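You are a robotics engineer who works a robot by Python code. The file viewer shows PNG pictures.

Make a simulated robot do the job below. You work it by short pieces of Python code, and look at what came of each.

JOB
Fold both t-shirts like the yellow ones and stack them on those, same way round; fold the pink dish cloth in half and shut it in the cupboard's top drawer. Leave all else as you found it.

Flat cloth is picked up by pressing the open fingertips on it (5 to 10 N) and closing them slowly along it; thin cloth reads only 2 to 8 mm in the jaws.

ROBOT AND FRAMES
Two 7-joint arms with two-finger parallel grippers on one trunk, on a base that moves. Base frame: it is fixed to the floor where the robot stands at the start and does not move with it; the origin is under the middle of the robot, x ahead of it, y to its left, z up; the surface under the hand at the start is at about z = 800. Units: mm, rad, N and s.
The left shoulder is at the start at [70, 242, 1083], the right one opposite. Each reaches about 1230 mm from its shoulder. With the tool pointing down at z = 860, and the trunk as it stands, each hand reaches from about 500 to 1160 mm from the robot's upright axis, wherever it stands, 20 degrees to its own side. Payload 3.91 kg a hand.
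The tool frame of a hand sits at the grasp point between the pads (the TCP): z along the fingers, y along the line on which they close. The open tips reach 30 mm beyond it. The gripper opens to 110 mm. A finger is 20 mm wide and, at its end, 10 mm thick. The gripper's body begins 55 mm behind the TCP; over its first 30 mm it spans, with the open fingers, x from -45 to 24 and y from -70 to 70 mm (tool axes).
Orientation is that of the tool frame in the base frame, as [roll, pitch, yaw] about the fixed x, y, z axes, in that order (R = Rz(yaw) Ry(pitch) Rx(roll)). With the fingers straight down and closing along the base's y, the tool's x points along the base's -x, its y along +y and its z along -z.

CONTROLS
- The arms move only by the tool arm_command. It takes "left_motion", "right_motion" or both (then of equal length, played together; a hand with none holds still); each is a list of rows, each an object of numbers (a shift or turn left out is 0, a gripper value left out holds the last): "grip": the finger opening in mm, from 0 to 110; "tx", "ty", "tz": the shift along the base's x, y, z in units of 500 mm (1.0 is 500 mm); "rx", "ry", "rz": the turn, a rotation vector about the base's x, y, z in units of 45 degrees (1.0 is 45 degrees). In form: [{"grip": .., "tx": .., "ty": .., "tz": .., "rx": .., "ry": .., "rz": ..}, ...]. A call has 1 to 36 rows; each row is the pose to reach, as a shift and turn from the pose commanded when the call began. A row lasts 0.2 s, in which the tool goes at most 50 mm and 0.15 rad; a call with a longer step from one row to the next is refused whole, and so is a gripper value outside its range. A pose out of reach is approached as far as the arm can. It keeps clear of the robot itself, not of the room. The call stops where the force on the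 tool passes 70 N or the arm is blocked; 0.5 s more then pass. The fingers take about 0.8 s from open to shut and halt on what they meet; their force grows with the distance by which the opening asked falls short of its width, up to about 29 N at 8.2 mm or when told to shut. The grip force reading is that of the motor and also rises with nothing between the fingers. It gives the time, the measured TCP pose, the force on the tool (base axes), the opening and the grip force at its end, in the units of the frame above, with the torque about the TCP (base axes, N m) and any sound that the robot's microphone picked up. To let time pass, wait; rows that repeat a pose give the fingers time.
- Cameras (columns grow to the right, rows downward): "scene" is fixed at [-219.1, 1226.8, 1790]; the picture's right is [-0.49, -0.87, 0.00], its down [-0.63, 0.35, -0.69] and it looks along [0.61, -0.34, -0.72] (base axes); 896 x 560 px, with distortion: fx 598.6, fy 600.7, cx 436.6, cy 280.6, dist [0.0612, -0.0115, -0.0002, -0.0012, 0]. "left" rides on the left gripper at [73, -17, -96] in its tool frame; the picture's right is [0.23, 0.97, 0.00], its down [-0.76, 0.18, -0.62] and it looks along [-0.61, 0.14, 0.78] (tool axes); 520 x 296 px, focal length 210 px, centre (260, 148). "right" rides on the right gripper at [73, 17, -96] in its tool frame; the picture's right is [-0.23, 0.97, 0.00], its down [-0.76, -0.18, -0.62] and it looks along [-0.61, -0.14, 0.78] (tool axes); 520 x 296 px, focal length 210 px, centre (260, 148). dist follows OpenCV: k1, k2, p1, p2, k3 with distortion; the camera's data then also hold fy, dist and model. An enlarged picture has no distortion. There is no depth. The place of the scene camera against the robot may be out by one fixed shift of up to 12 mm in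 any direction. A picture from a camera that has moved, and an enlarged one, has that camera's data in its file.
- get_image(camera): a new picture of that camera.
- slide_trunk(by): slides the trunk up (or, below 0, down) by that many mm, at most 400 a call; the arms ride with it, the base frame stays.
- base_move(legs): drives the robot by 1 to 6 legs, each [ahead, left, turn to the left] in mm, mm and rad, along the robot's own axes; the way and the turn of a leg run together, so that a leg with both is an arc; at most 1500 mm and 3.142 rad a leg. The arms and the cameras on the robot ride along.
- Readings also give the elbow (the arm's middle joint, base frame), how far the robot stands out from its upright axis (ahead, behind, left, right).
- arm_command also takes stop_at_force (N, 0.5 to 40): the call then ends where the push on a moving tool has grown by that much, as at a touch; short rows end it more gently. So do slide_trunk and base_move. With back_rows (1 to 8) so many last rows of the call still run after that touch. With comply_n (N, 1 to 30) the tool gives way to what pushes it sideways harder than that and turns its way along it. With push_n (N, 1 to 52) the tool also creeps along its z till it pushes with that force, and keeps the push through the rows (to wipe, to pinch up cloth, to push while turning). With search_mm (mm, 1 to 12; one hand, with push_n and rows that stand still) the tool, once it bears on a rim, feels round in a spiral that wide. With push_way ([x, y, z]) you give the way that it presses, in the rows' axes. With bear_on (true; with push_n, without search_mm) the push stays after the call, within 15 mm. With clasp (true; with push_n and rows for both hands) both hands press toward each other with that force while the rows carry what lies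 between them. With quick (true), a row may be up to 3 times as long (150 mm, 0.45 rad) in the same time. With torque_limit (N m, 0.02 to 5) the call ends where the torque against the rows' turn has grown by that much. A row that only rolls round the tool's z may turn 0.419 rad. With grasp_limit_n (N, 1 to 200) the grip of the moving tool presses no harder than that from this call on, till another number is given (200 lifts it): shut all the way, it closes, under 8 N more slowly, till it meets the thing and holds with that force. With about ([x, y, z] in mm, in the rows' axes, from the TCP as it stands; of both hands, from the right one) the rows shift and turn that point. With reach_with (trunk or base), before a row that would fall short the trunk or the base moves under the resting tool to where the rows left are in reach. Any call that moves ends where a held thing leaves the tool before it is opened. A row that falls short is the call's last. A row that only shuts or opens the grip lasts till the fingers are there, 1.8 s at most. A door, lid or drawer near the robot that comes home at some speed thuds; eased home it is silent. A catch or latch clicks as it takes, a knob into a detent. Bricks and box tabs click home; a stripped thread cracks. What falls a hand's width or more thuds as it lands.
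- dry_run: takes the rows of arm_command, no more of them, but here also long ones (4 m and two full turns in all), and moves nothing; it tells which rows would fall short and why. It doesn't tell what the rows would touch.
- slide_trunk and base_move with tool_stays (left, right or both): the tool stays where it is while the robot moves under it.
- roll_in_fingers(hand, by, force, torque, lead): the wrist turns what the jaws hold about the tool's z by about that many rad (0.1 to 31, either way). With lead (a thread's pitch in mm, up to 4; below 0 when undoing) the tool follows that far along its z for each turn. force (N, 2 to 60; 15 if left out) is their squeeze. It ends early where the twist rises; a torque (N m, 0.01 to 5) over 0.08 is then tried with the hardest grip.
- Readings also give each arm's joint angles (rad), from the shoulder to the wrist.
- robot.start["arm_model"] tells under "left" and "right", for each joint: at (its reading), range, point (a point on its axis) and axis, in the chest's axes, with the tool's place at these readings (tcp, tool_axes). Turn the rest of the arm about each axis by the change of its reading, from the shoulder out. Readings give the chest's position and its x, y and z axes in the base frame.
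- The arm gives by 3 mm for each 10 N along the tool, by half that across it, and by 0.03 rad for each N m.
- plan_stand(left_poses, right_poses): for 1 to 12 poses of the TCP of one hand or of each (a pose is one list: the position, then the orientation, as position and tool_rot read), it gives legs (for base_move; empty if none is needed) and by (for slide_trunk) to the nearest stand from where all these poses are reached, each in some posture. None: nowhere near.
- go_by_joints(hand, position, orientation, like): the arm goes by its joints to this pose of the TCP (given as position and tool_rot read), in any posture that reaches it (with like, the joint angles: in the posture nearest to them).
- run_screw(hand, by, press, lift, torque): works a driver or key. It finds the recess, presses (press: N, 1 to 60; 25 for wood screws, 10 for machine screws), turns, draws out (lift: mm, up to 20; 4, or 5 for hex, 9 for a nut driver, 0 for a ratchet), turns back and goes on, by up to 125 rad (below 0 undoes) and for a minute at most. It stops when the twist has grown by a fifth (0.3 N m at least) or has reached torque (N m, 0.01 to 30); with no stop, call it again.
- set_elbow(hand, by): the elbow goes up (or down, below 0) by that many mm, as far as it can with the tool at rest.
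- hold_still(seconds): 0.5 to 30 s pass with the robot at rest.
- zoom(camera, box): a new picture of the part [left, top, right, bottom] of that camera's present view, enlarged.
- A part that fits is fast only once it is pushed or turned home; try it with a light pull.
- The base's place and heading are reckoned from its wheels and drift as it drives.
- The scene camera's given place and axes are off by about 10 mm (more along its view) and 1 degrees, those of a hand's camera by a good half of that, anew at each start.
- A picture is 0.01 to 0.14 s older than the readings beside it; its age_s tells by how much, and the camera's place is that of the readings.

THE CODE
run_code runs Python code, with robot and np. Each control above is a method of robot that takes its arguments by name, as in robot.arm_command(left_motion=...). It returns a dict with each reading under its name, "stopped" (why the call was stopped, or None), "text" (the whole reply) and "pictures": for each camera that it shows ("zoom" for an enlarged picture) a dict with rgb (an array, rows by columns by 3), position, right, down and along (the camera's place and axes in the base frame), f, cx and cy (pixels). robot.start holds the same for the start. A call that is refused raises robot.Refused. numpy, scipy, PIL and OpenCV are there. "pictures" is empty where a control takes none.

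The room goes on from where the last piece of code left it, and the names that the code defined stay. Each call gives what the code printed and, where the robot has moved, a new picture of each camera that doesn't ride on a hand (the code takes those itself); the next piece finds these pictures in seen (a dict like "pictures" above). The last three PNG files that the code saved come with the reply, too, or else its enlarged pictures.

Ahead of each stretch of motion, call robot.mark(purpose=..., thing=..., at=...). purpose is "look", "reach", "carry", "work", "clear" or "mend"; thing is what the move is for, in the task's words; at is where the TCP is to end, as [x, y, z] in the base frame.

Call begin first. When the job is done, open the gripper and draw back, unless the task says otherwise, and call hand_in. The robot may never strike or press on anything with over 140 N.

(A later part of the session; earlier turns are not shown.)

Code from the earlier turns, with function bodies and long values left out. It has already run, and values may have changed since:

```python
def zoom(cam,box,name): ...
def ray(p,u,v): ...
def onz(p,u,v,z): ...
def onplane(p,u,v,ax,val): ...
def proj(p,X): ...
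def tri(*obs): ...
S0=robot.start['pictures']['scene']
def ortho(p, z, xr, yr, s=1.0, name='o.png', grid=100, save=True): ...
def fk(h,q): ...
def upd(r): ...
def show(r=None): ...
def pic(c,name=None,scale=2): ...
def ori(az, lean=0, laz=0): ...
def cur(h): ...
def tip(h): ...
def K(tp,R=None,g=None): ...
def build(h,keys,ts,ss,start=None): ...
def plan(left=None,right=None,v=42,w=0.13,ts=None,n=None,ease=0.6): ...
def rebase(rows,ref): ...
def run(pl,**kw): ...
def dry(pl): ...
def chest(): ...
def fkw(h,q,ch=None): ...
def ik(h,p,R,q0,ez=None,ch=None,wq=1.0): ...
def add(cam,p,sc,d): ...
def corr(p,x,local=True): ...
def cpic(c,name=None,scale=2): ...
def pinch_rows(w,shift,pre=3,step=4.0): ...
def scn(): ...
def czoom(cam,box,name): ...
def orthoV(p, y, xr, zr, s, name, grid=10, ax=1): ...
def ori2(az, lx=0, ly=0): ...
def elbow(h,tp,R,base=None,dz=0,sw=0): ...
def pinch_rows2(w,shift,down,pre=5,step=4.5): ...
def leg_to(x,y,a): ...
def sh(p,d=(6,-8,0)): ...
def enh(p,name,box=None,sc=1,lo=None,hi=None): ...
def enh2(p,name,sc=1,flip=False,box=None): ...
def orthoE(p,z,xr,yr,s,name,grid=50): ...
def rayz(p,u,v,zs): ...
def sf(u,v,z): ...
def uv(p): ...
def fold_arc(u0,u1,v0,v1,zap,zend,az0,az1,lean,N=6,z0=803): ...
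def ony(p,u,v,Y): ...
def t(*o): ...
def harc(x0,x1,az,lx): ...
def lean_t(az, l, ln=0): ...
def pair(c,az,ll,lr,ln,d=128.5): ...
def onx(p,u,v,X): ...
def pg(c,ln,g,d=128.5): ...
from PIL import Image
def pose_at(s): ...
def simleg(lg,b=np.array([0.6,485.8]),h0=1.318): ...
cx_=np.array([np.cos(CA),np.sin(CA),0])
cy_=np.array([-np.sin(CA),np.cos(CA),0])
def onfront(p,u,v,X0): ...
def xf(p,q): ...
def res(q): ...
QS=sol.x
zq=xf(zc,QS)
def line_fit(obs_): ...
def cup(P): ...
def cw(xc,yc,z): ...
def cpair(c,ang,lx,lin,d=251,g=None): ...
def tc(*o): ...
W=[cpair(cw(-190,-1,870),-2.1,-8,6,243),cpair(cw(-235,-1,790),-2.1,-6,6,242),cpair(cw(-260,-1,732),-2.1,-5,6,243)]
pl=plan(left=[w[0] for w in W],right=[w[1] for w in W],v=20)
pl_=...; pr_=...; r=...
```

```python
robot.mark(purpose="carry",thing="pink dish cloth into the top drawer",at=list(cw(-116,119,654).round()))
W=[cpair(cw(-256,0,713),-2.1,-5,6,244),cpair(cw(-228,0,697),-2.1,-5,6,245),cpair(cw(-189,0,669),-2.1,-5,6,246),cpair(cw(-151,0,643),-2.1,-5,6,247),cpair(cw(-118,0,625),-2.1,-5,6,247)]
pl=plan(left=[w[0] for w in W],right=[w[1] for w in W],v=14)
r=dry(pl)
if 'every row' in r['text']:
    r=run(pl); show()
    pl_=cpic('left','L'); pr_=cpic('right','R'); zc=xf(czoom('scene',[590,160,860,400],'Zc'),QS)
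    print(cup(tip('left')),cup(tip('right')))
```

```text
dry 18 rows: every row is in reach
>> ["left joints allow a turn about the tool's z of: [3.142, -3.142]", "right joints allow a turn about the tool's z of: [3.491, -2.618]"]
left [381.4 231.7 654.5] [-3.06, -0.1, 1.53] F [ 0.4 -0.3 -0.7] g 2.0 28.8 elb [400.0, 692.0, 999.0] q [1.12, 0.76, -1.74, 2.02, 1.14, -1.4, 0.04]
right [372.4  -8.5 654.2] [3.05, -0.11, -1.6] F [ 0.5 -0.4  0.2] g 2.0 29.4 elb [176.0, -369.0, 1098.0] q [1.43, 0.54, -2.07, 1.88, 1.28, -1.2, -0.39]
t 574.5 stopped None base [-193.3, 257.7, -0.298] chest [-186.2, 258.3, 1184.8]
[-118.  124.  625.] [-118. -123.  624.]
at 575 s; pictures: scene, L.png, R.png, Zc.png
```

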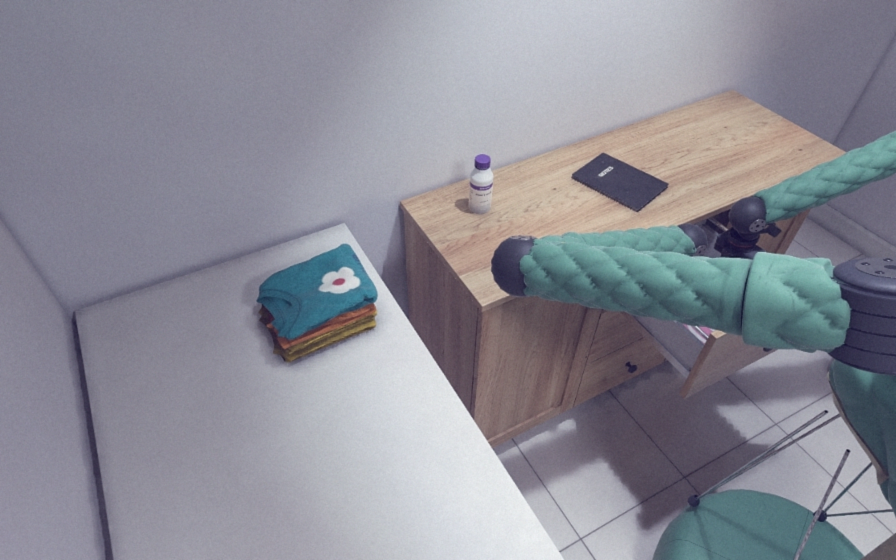

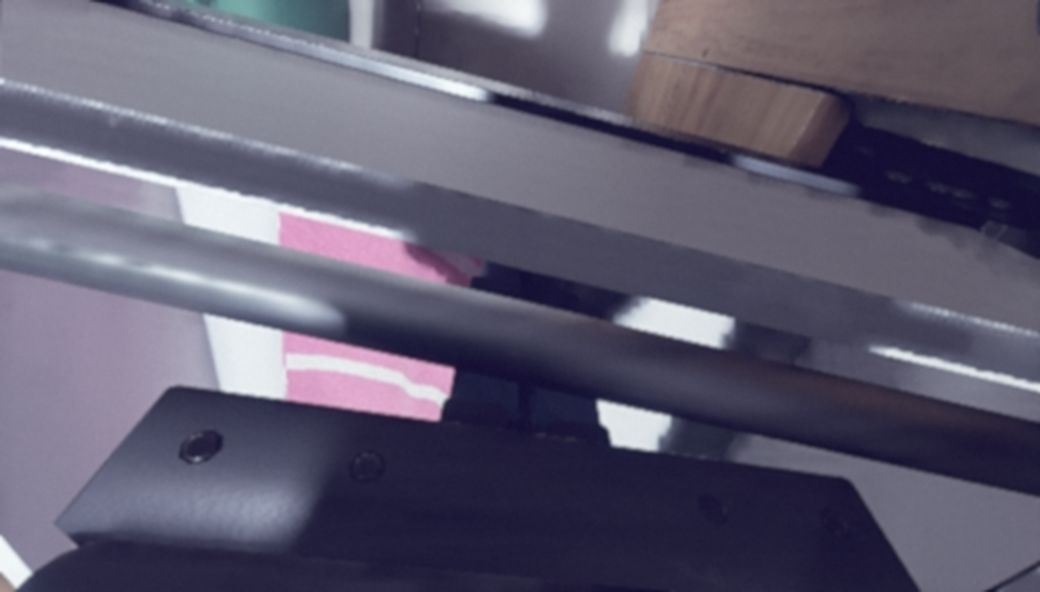

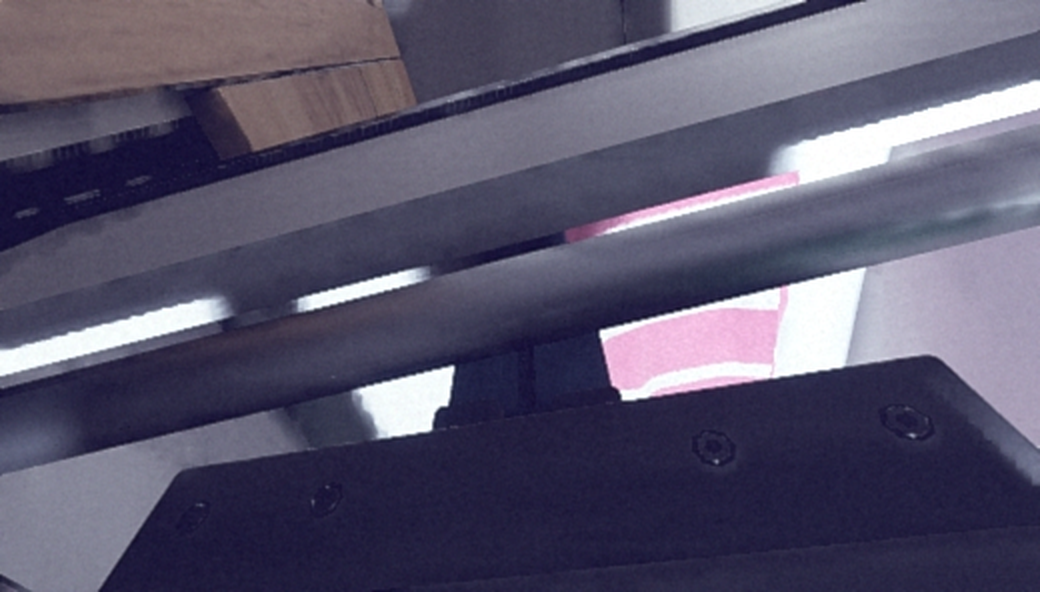

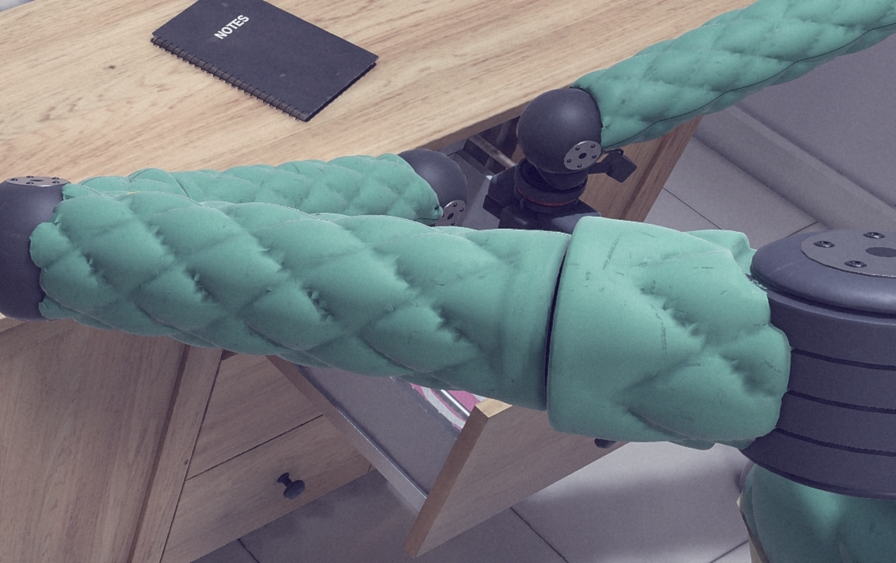

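```python
robot.mark(purpose="clear",thing="pink dish cloth in the top drawer",at=list(cw(-170,120,870).round()))
W=[cpair(cw(-116,0,623),-2.1,-5,6,247,16),cpair(cw(-116,0,624),-2.1,-5,6,247,42),cpair(cw(-122,0,680),-2.1,-5,6,245,42),cpair(cw(-145,0,770),-2.1,-4,6,245,42),cpair(cw(-165,0,845),-2.1,-2,5,245,42)]
pl=plan(left=[w[0] for w in W],right=[w[1] for w in W],ts=[0,0.6,1.3,2.1,2.9,3.7])
r=dry(pl)
if 'every row' in r['text']:
    r=run(pl); show()
    pl_=cpic('left','L'); pr_=cpic('right','R'); zc=xf(czoom('scene',[590,160,860,400],'Zc'),QS)
```

```text
dry 14 rows: every row is in reach
>> ["left joints allow a turn about the tool's z of: [3.142, -2.793]", "right joints allow a turn about the tool's z of: [3.316, -2.618]"]
left [332.4 232.7 874.7] [-3.1, -0.09, 1.53] F [ 0.6 -0.2 -0.2] g 42.2 0.1 elb [419.0, 710.0, 1093.0] q [1.34, 0.82, -1.6, 2.33, 1.36, -1.62, 0.22]
right [323.2  -7.5 875.1] [3.11, -0.09, -1.61] F [ 0.6 -0.3  0.2] g 42.1 0.0 elb [125.0, -422.0, 1226.0] q [1.69, 0.68, -1.96, 2.21, 1.45, -1.35, -0.31]
t 578.1 stopped None base [-193.3, 257.7, -0.298] chest [-187.5, 258.1, 1186.1]
at 578 s; pictures: scene, L.png, R.png, Zc.png
```

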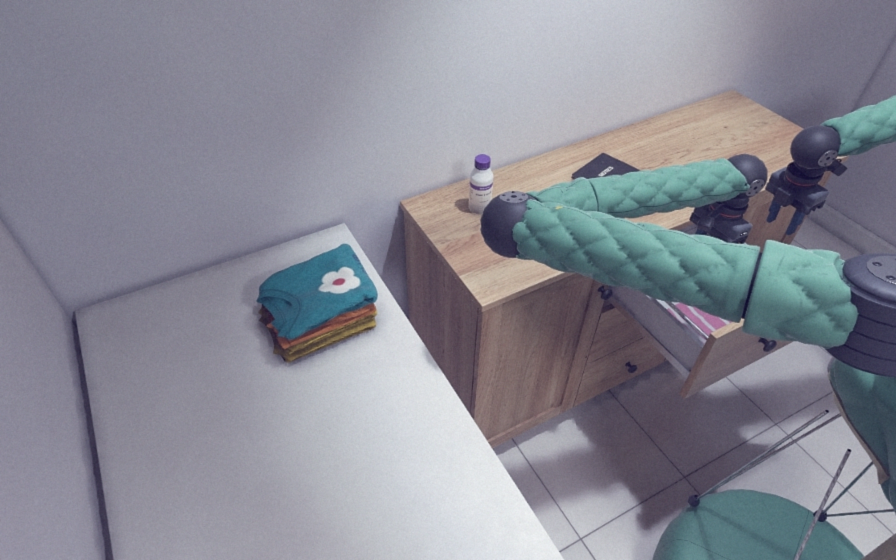

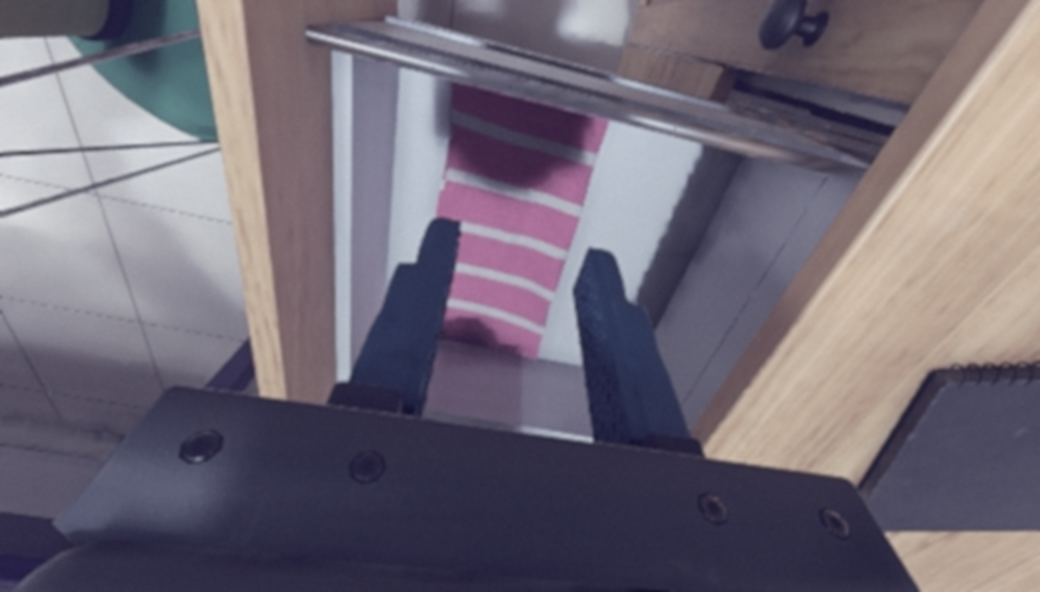

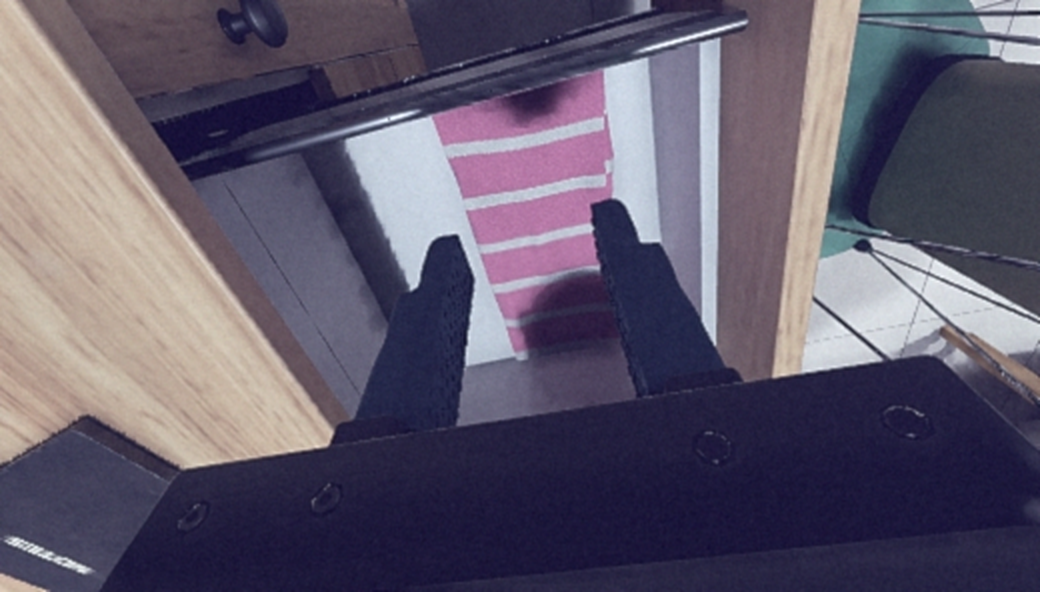

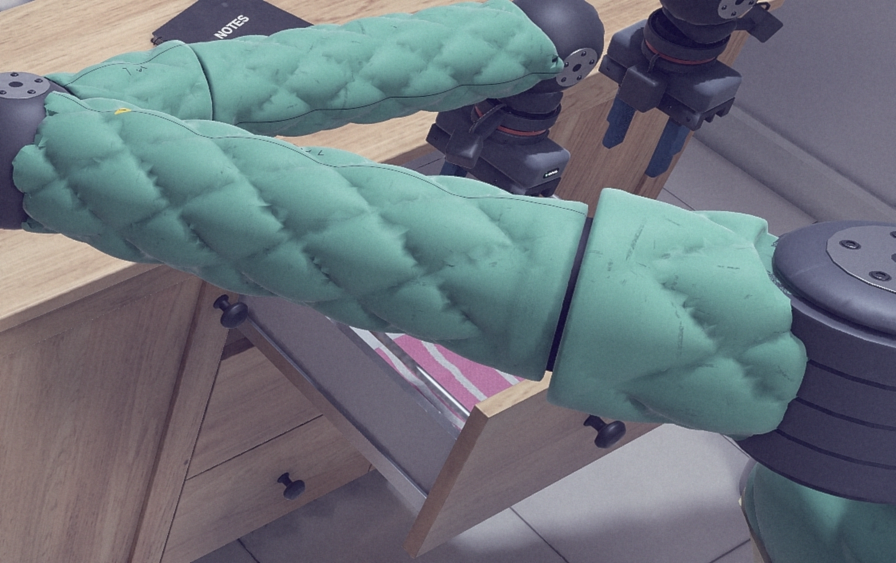

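```python
print('L open edge',[cup(onz(pl_,u/2,v/2,582)).tolist() for u,v in [(451,85),(447,165),(440,200),(441,338)]],'fold',[cup(onz(pl_,u/2,v/2,586)).tolist() for u,v in [(608,120),(578,225),(538,357)]])
print('R open edge',[cup(onz(pr_,u/2,v/2,582)).tolist() for u,v in [(603,70),(606,120),(612,165),(618,335)]],'fold',[cup(onz(pr_,u/2,v/2,586)).tolist() for u,v in [(432,115),(470,225),(518,358)]])
z3=czoom('right',[200,25,330,190],'Z3')
z4=czoom('left',[200,35,320,190],'Z4')
ortho(pr_,584,(180,540),(-80,300),2.2,'oR.png',50)
```

```text
L open edge [[-236.0, 129.0, 582.0], [-230.0, 61.0, 582.0], [-233.0, 25.0, 582.0], [-211.0, -147.0, 582.0]] fold [[-98.0, 133.0, 586.0], [-94.0, 33.0, 586.0], [-91.0, -145.0, 586.0]]
R open edge [[-241.0, -135.0, 582.0], [-239.0, -96.0, 582.0], [-239.0, -55.0, 582.0], [-223.0, 148.0, 582.0]] fold [[-93.0, -136.0, 586.0], [-94.0, -31.0, 586.0], [-99.0, 150.0, 586.0]]
at 578 s; pictures: Z3.png, Z4.png, oR.png
```

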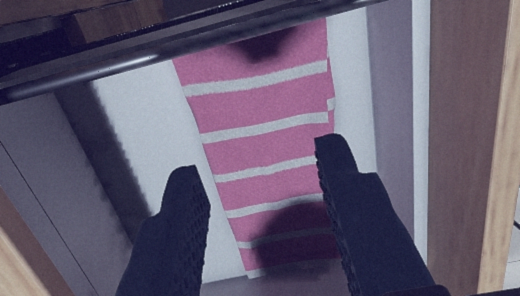

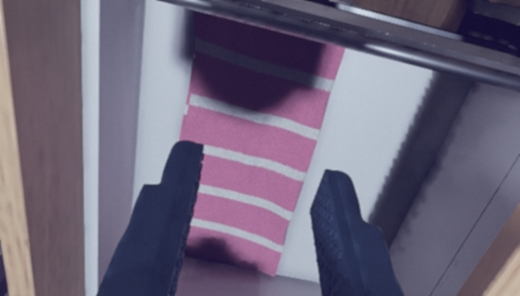

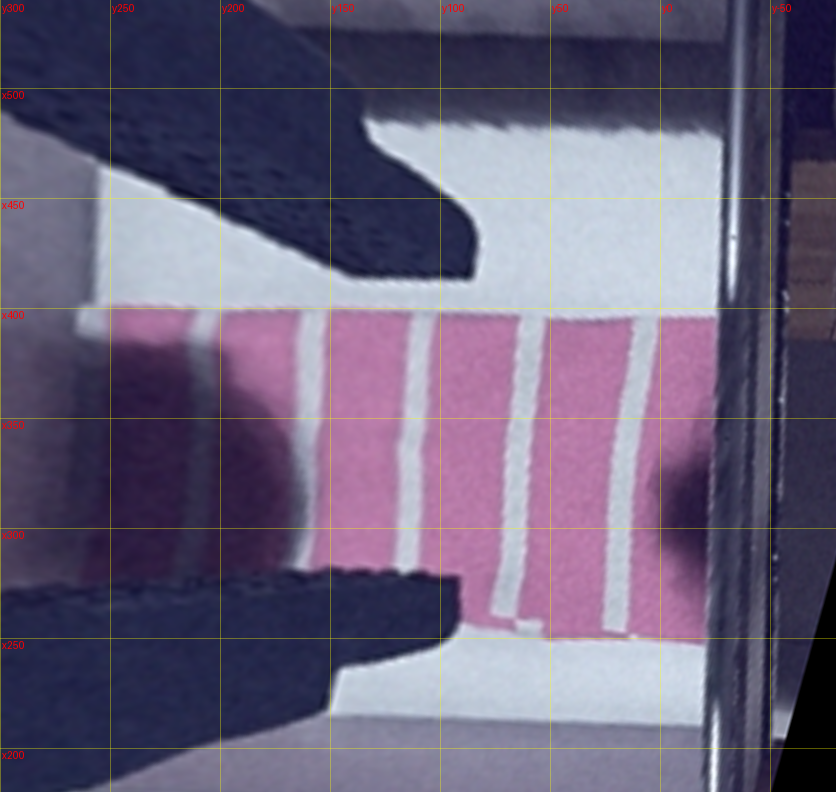

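```python
robot.mark(purpose="reach",thing="cupboard's top drawer, front",at=list(cw(-345,-15,760).round()))
RP=ori2(-92,35,-1)
pl=plan(left=[K([250,160,855],ori2(-92,8,2),25),K([165,100,825],ori2(-92,24,0),10),K(cw(-345,-18,762),ori2(-92,33,-1),4),K(cw(-330,-18,737),RP,4)],
        right=[K([335,-70,890],ori2(88,-2,-3),50),K([365,-150,925],ori2(86,0,0),60),K([390,-200,940],ori2(84,0,0),70),K([400,-220,945],ori2(83,0,0),75)],v=32)
r=dry(pl)
if 'every row' in r['text']:
    r=run(pl); show(); print(cup(tip('left')))
    pl_=cpic('left','L')
    ks=[5,12,22,36,53,72,92,112,132,152,172,192,212,232,250,265,276,284]
    rows=[dict(tx=k*cx_[0]/500,ty=k*cx_[1]/500) for k in ks]
    print(robot.dry_run(left_motion=rows+[dict(tx=330*cx_[0]/500,ty=330*cx_[1]/500)])['text'][:200])
```

```text
dry 16 rows: every row is in reach
>> ["left joints allow a turn about the tool's z of: [2.094, -2.094]", "right joints allow a turn about the tool's z of: [3.665, -2.094]"]
left [144.8 100.8 762.5] [2.53, 0.0, 1.54] F [ 0.5 -0.3 -0.2] g 4.4 0.1 elb [452.0, 310.0, 1101.0] q [1.45, 0.05, -2.2, 2.38, 0.77, -1.81, 1.18]
right [ 400.6 -219.6  974.8] [3.14, 0.0, -1.69] F [ 0.6 -0.3  0.4] g 76.1 0.0 elb [-14.0, -495.0, 1253.0] q [1.8, 0.97, -1.89, 1.98, 1.64, -1.4, -0.76]
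t 582.8 stopped None base [-193.3, 257.7, -0.298] chest [-188.4, 253.9, 1185.5]
[-330.  -19.  738.]
every row is in reach
at 583 s; pictures: scene, L.png
```

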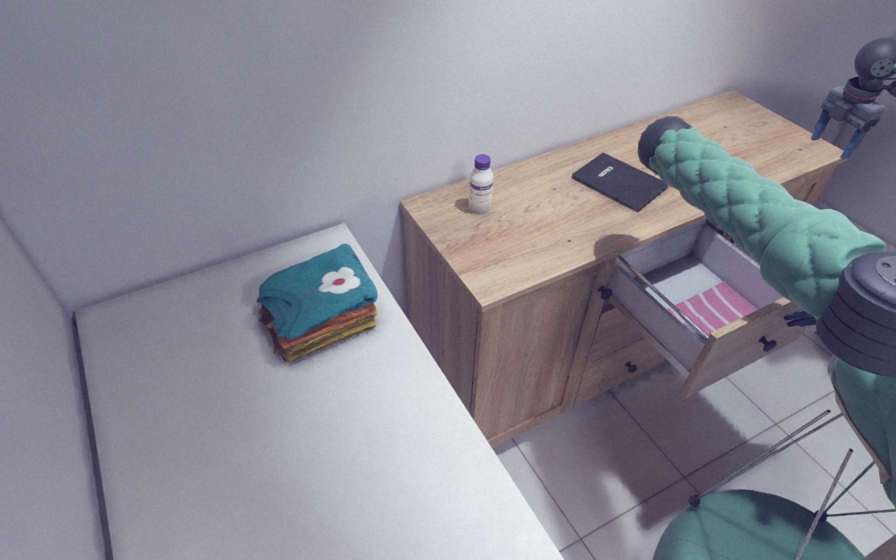

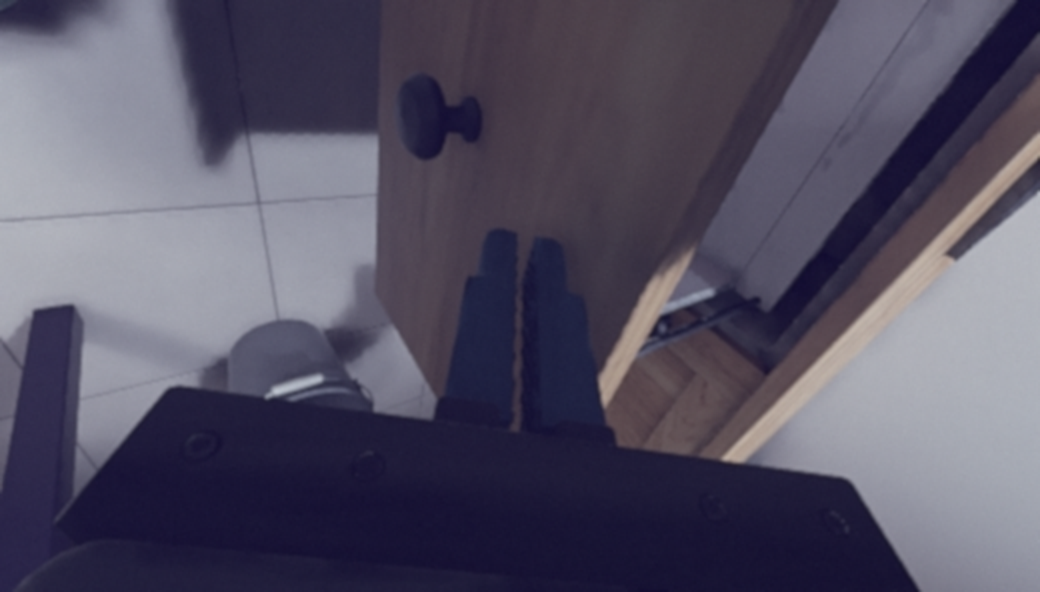

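```python
robot.mark(purpose="work",thing="cupboard's top drawer, shut",at=list(cw(-27,-19,762).round()))
r=robot.arm_command(left_motion=rows); upd(r); show(); print(cup(tip('left'))); print([l for l in r['text'].split('\n') if 'sound' in l.lower() or 'heard' in l.lower()])
if not r['stopped']:
    rows2=[dict(tx=k*cx_[0]/500,ty=k*cx_[1]/500) for k in (5,10,15,20,24,28,31,34,37,40,43,46)]
    r=robot.arm_command(left_motion=rows2,stop_at_force=12); upd(r); show(); print(cup(tip('left'))); print([l for l in r['text'].split('\n') if 'sound' in l.lower() or 'heard' in l.lower()])
pl_=cpic('left','L'); zc=xf(czoom('scene',[560,170,780,390],'Zc'),QS)
```

```text
left [427.8  91.  761.7] [2.54, -0.0, 1.54] F [-3.1 -0.7 -2.3] g 3.7 0.1 elb [483.0, 485.0, 1192.0] q [1.62, 0.38, -2.2, 2.09, 0.74, -1.36, 0.68]
right [ 400.6 -219.5  975. ] [3.14, 0.0, -1.69] F [ 0.5 -0.2  0.3] g 76.1 0.1 elb [-15.0, -496.0, 1253.0] q [1.8, 0.97, -1.89, 1.98, 1.64, -1.4, -0.77]
t 586.9 stopped None base [-193.3, 257.7, -0.3] chest [-187.2, 255.1, 1186.6]
[-47. -18. 737.]
[]
left [462.3  90.  762. ] [2.54, 0.0, 1.54] F [-3.9  0.7  0. ] g 3.8 0.0 elb [483.0, 497.0, 1195.0] q [1.63, 0.4, -2.19, 2.04, 0.74, -1.32, 0.62]
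right [ 400.9 -219.7  974.5] [3.14, 0.0, -1.69] F [ 0.7 -0.3  0.3] g 76.1 0.1 elb [-15.0, -496.0, 1254.0] q [1.8, 0.97, -1.89, 1.98, 1.64, -1.4, -0.77]
t 589.6 stopped stopped in row 11 (left hand): the force on the tool changed by as much as was asked; the commanded pose now lies on the row's line, as far along as the tool got base [-193.2, 257.7, -0.298] chest [-187.1, 254.9, 1187.0]
[-12. -18. 737.]
['heard: click']
at 590 s; pictures: scene, L.png, Zc.png
```

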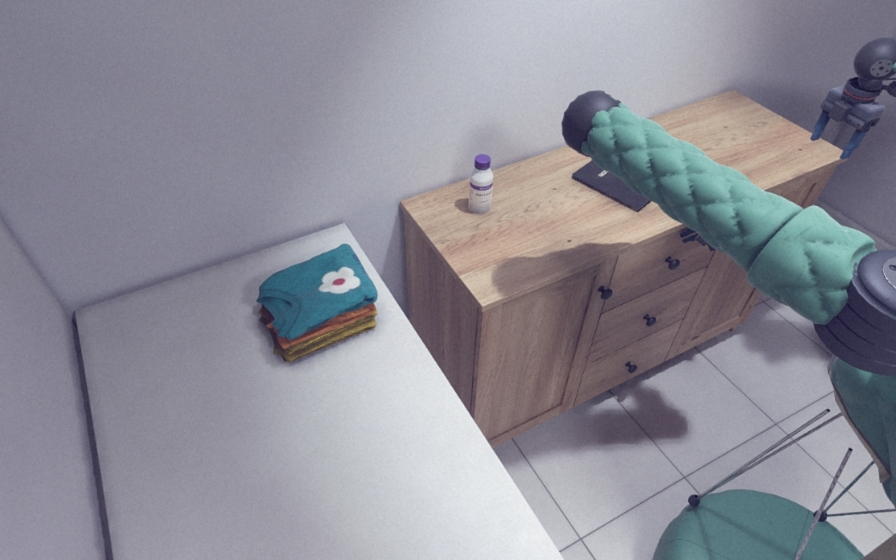

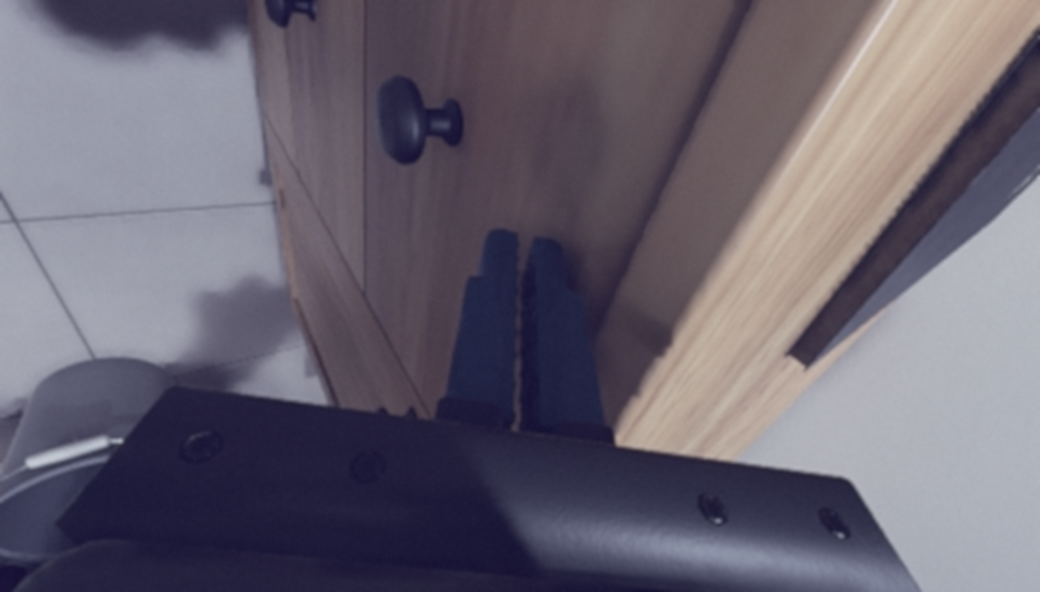

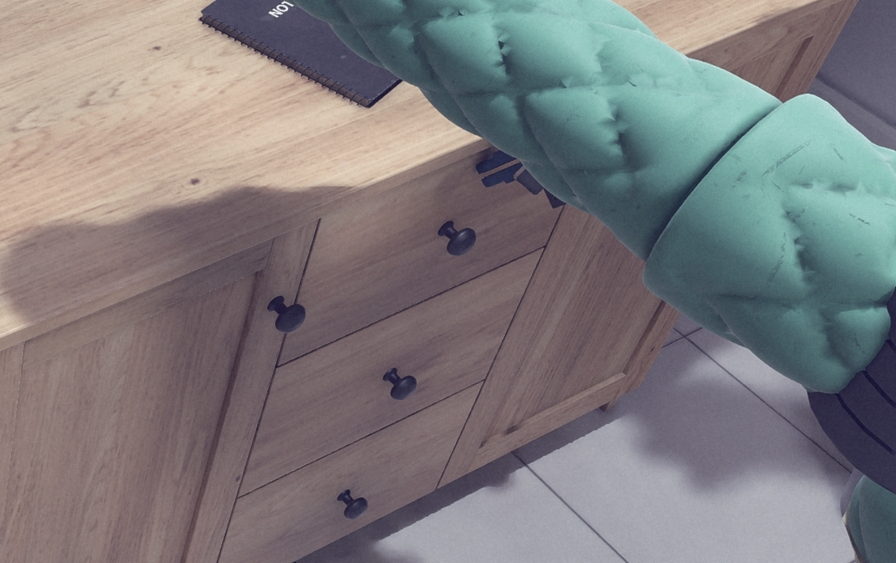

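```python
robot.mark(purpose="clear",thing="cupboard's top drawer",at=[330,100,945])
pl=plan(left=[K(cw(-60,-18,762),ori2(-92,33,-1),10),K(cw(-130,-15,840),ori2(-92,18,0),50),K(cw(-160,-12,915),ori2(-92,0,0),80)],v=34)
r=dry(pl)
if 'every row' in r['text']:
    r=run(pl); show()
ps=scn()
zs=czoom('scene',[230,225,410,380],'Zs')
zc=czoom('scene',[440,120,800,400],'Zc')
a=S0['rgb'].astype(int); b_=ps['rgb'].astype(int)
im=np.concatenate([np.concatenate([x[130:400,440:760] for x in (a,b_)],1)],0).astype(np.uint8)
Image.fromarray(im).resize((1280,540),Image.BICUBIC).save('cmp.png')
```

```text
dry 10 rows: every row is in reach
>> ["left joints allow a turn about the tool's z of: [3.316, -2.618]"]
left [332.4 100.7 944.6] [3.14, -0.0, 1.54] F [ 0.5 -0.1 -0.7] g 79.7 0.1 elb [469.0, 566.0, 1267.0] q [1.76, 0.54, -1.87, 2.22, 1.57, -1.32, 0.36]
right [ 400.5 -219.6  974.8] [3.14, 0.0, -1.7] F [ 0.4 -0.2  0.4] g 76.1 0.1 elb [-15.0, -496.0, 1253.0] q [1.8, 0.97, -1.89, 1.98, 1.64, -1.4, -0.77]
t 592.1 stopped None base [-193.3, 257.7, -0.3] chest [-187.4, 255.6, 1186.4]
at 592 s; pictures: scene, Zs.png, Zc.png, cmp.png
```

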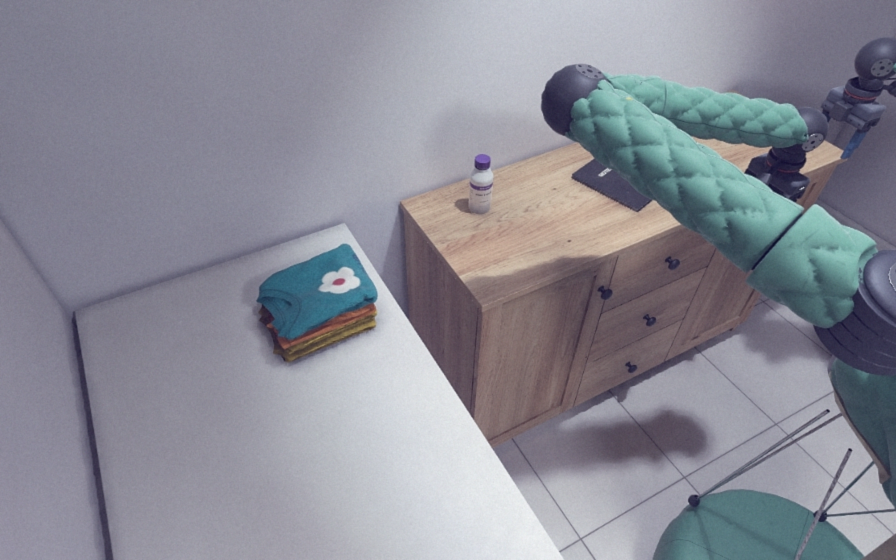

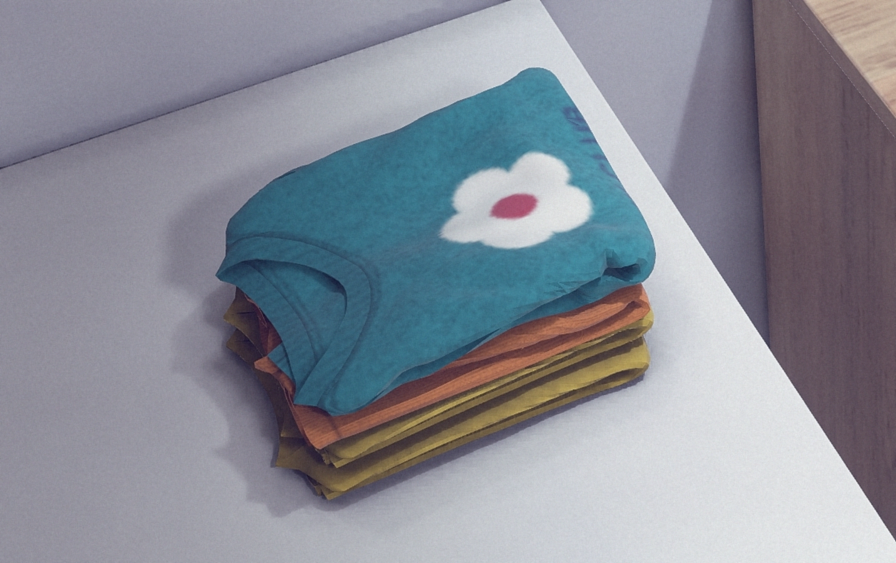

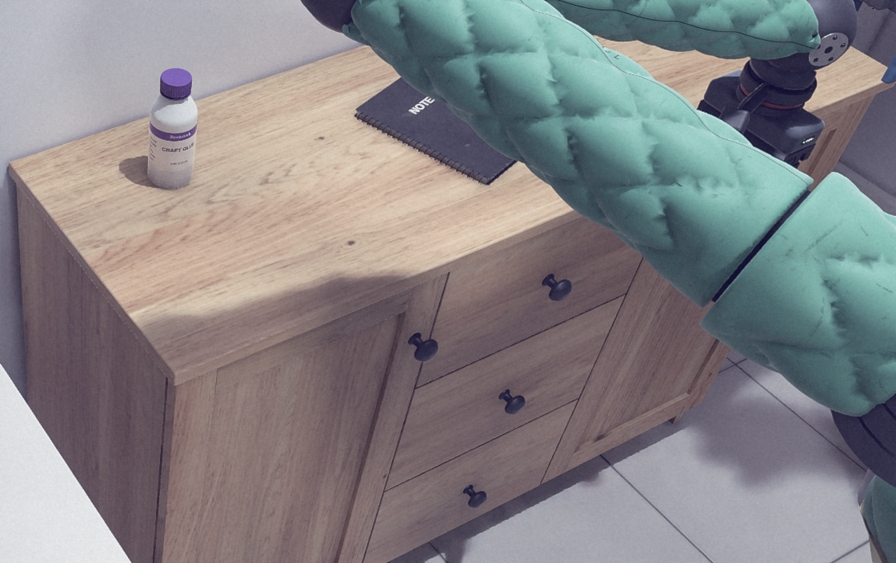

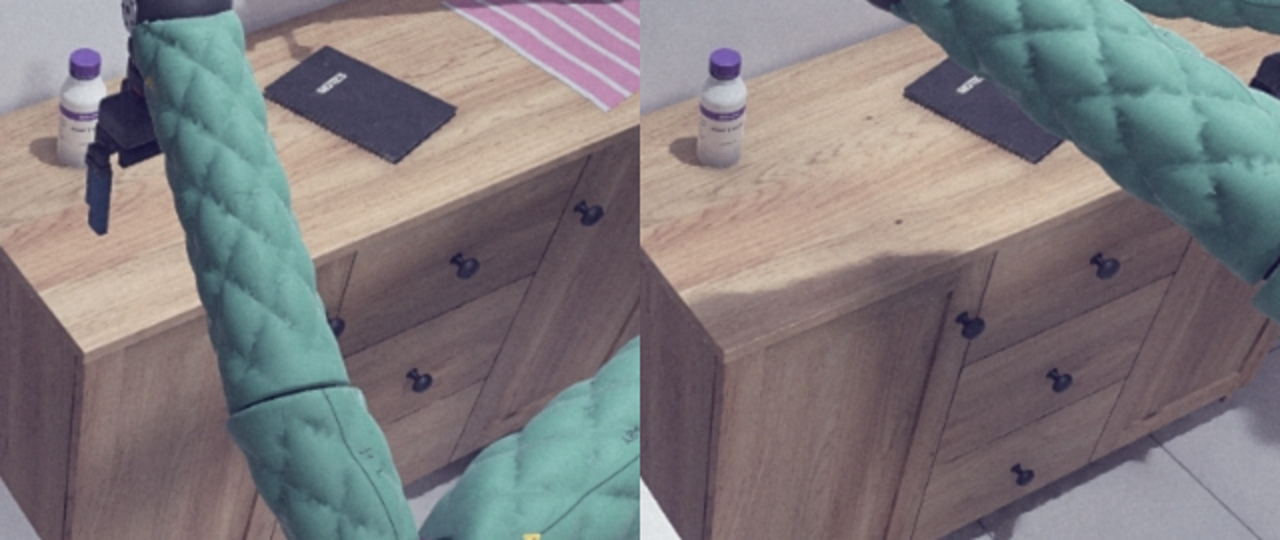

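Request:
hand_in()

```text
Handed in.
```

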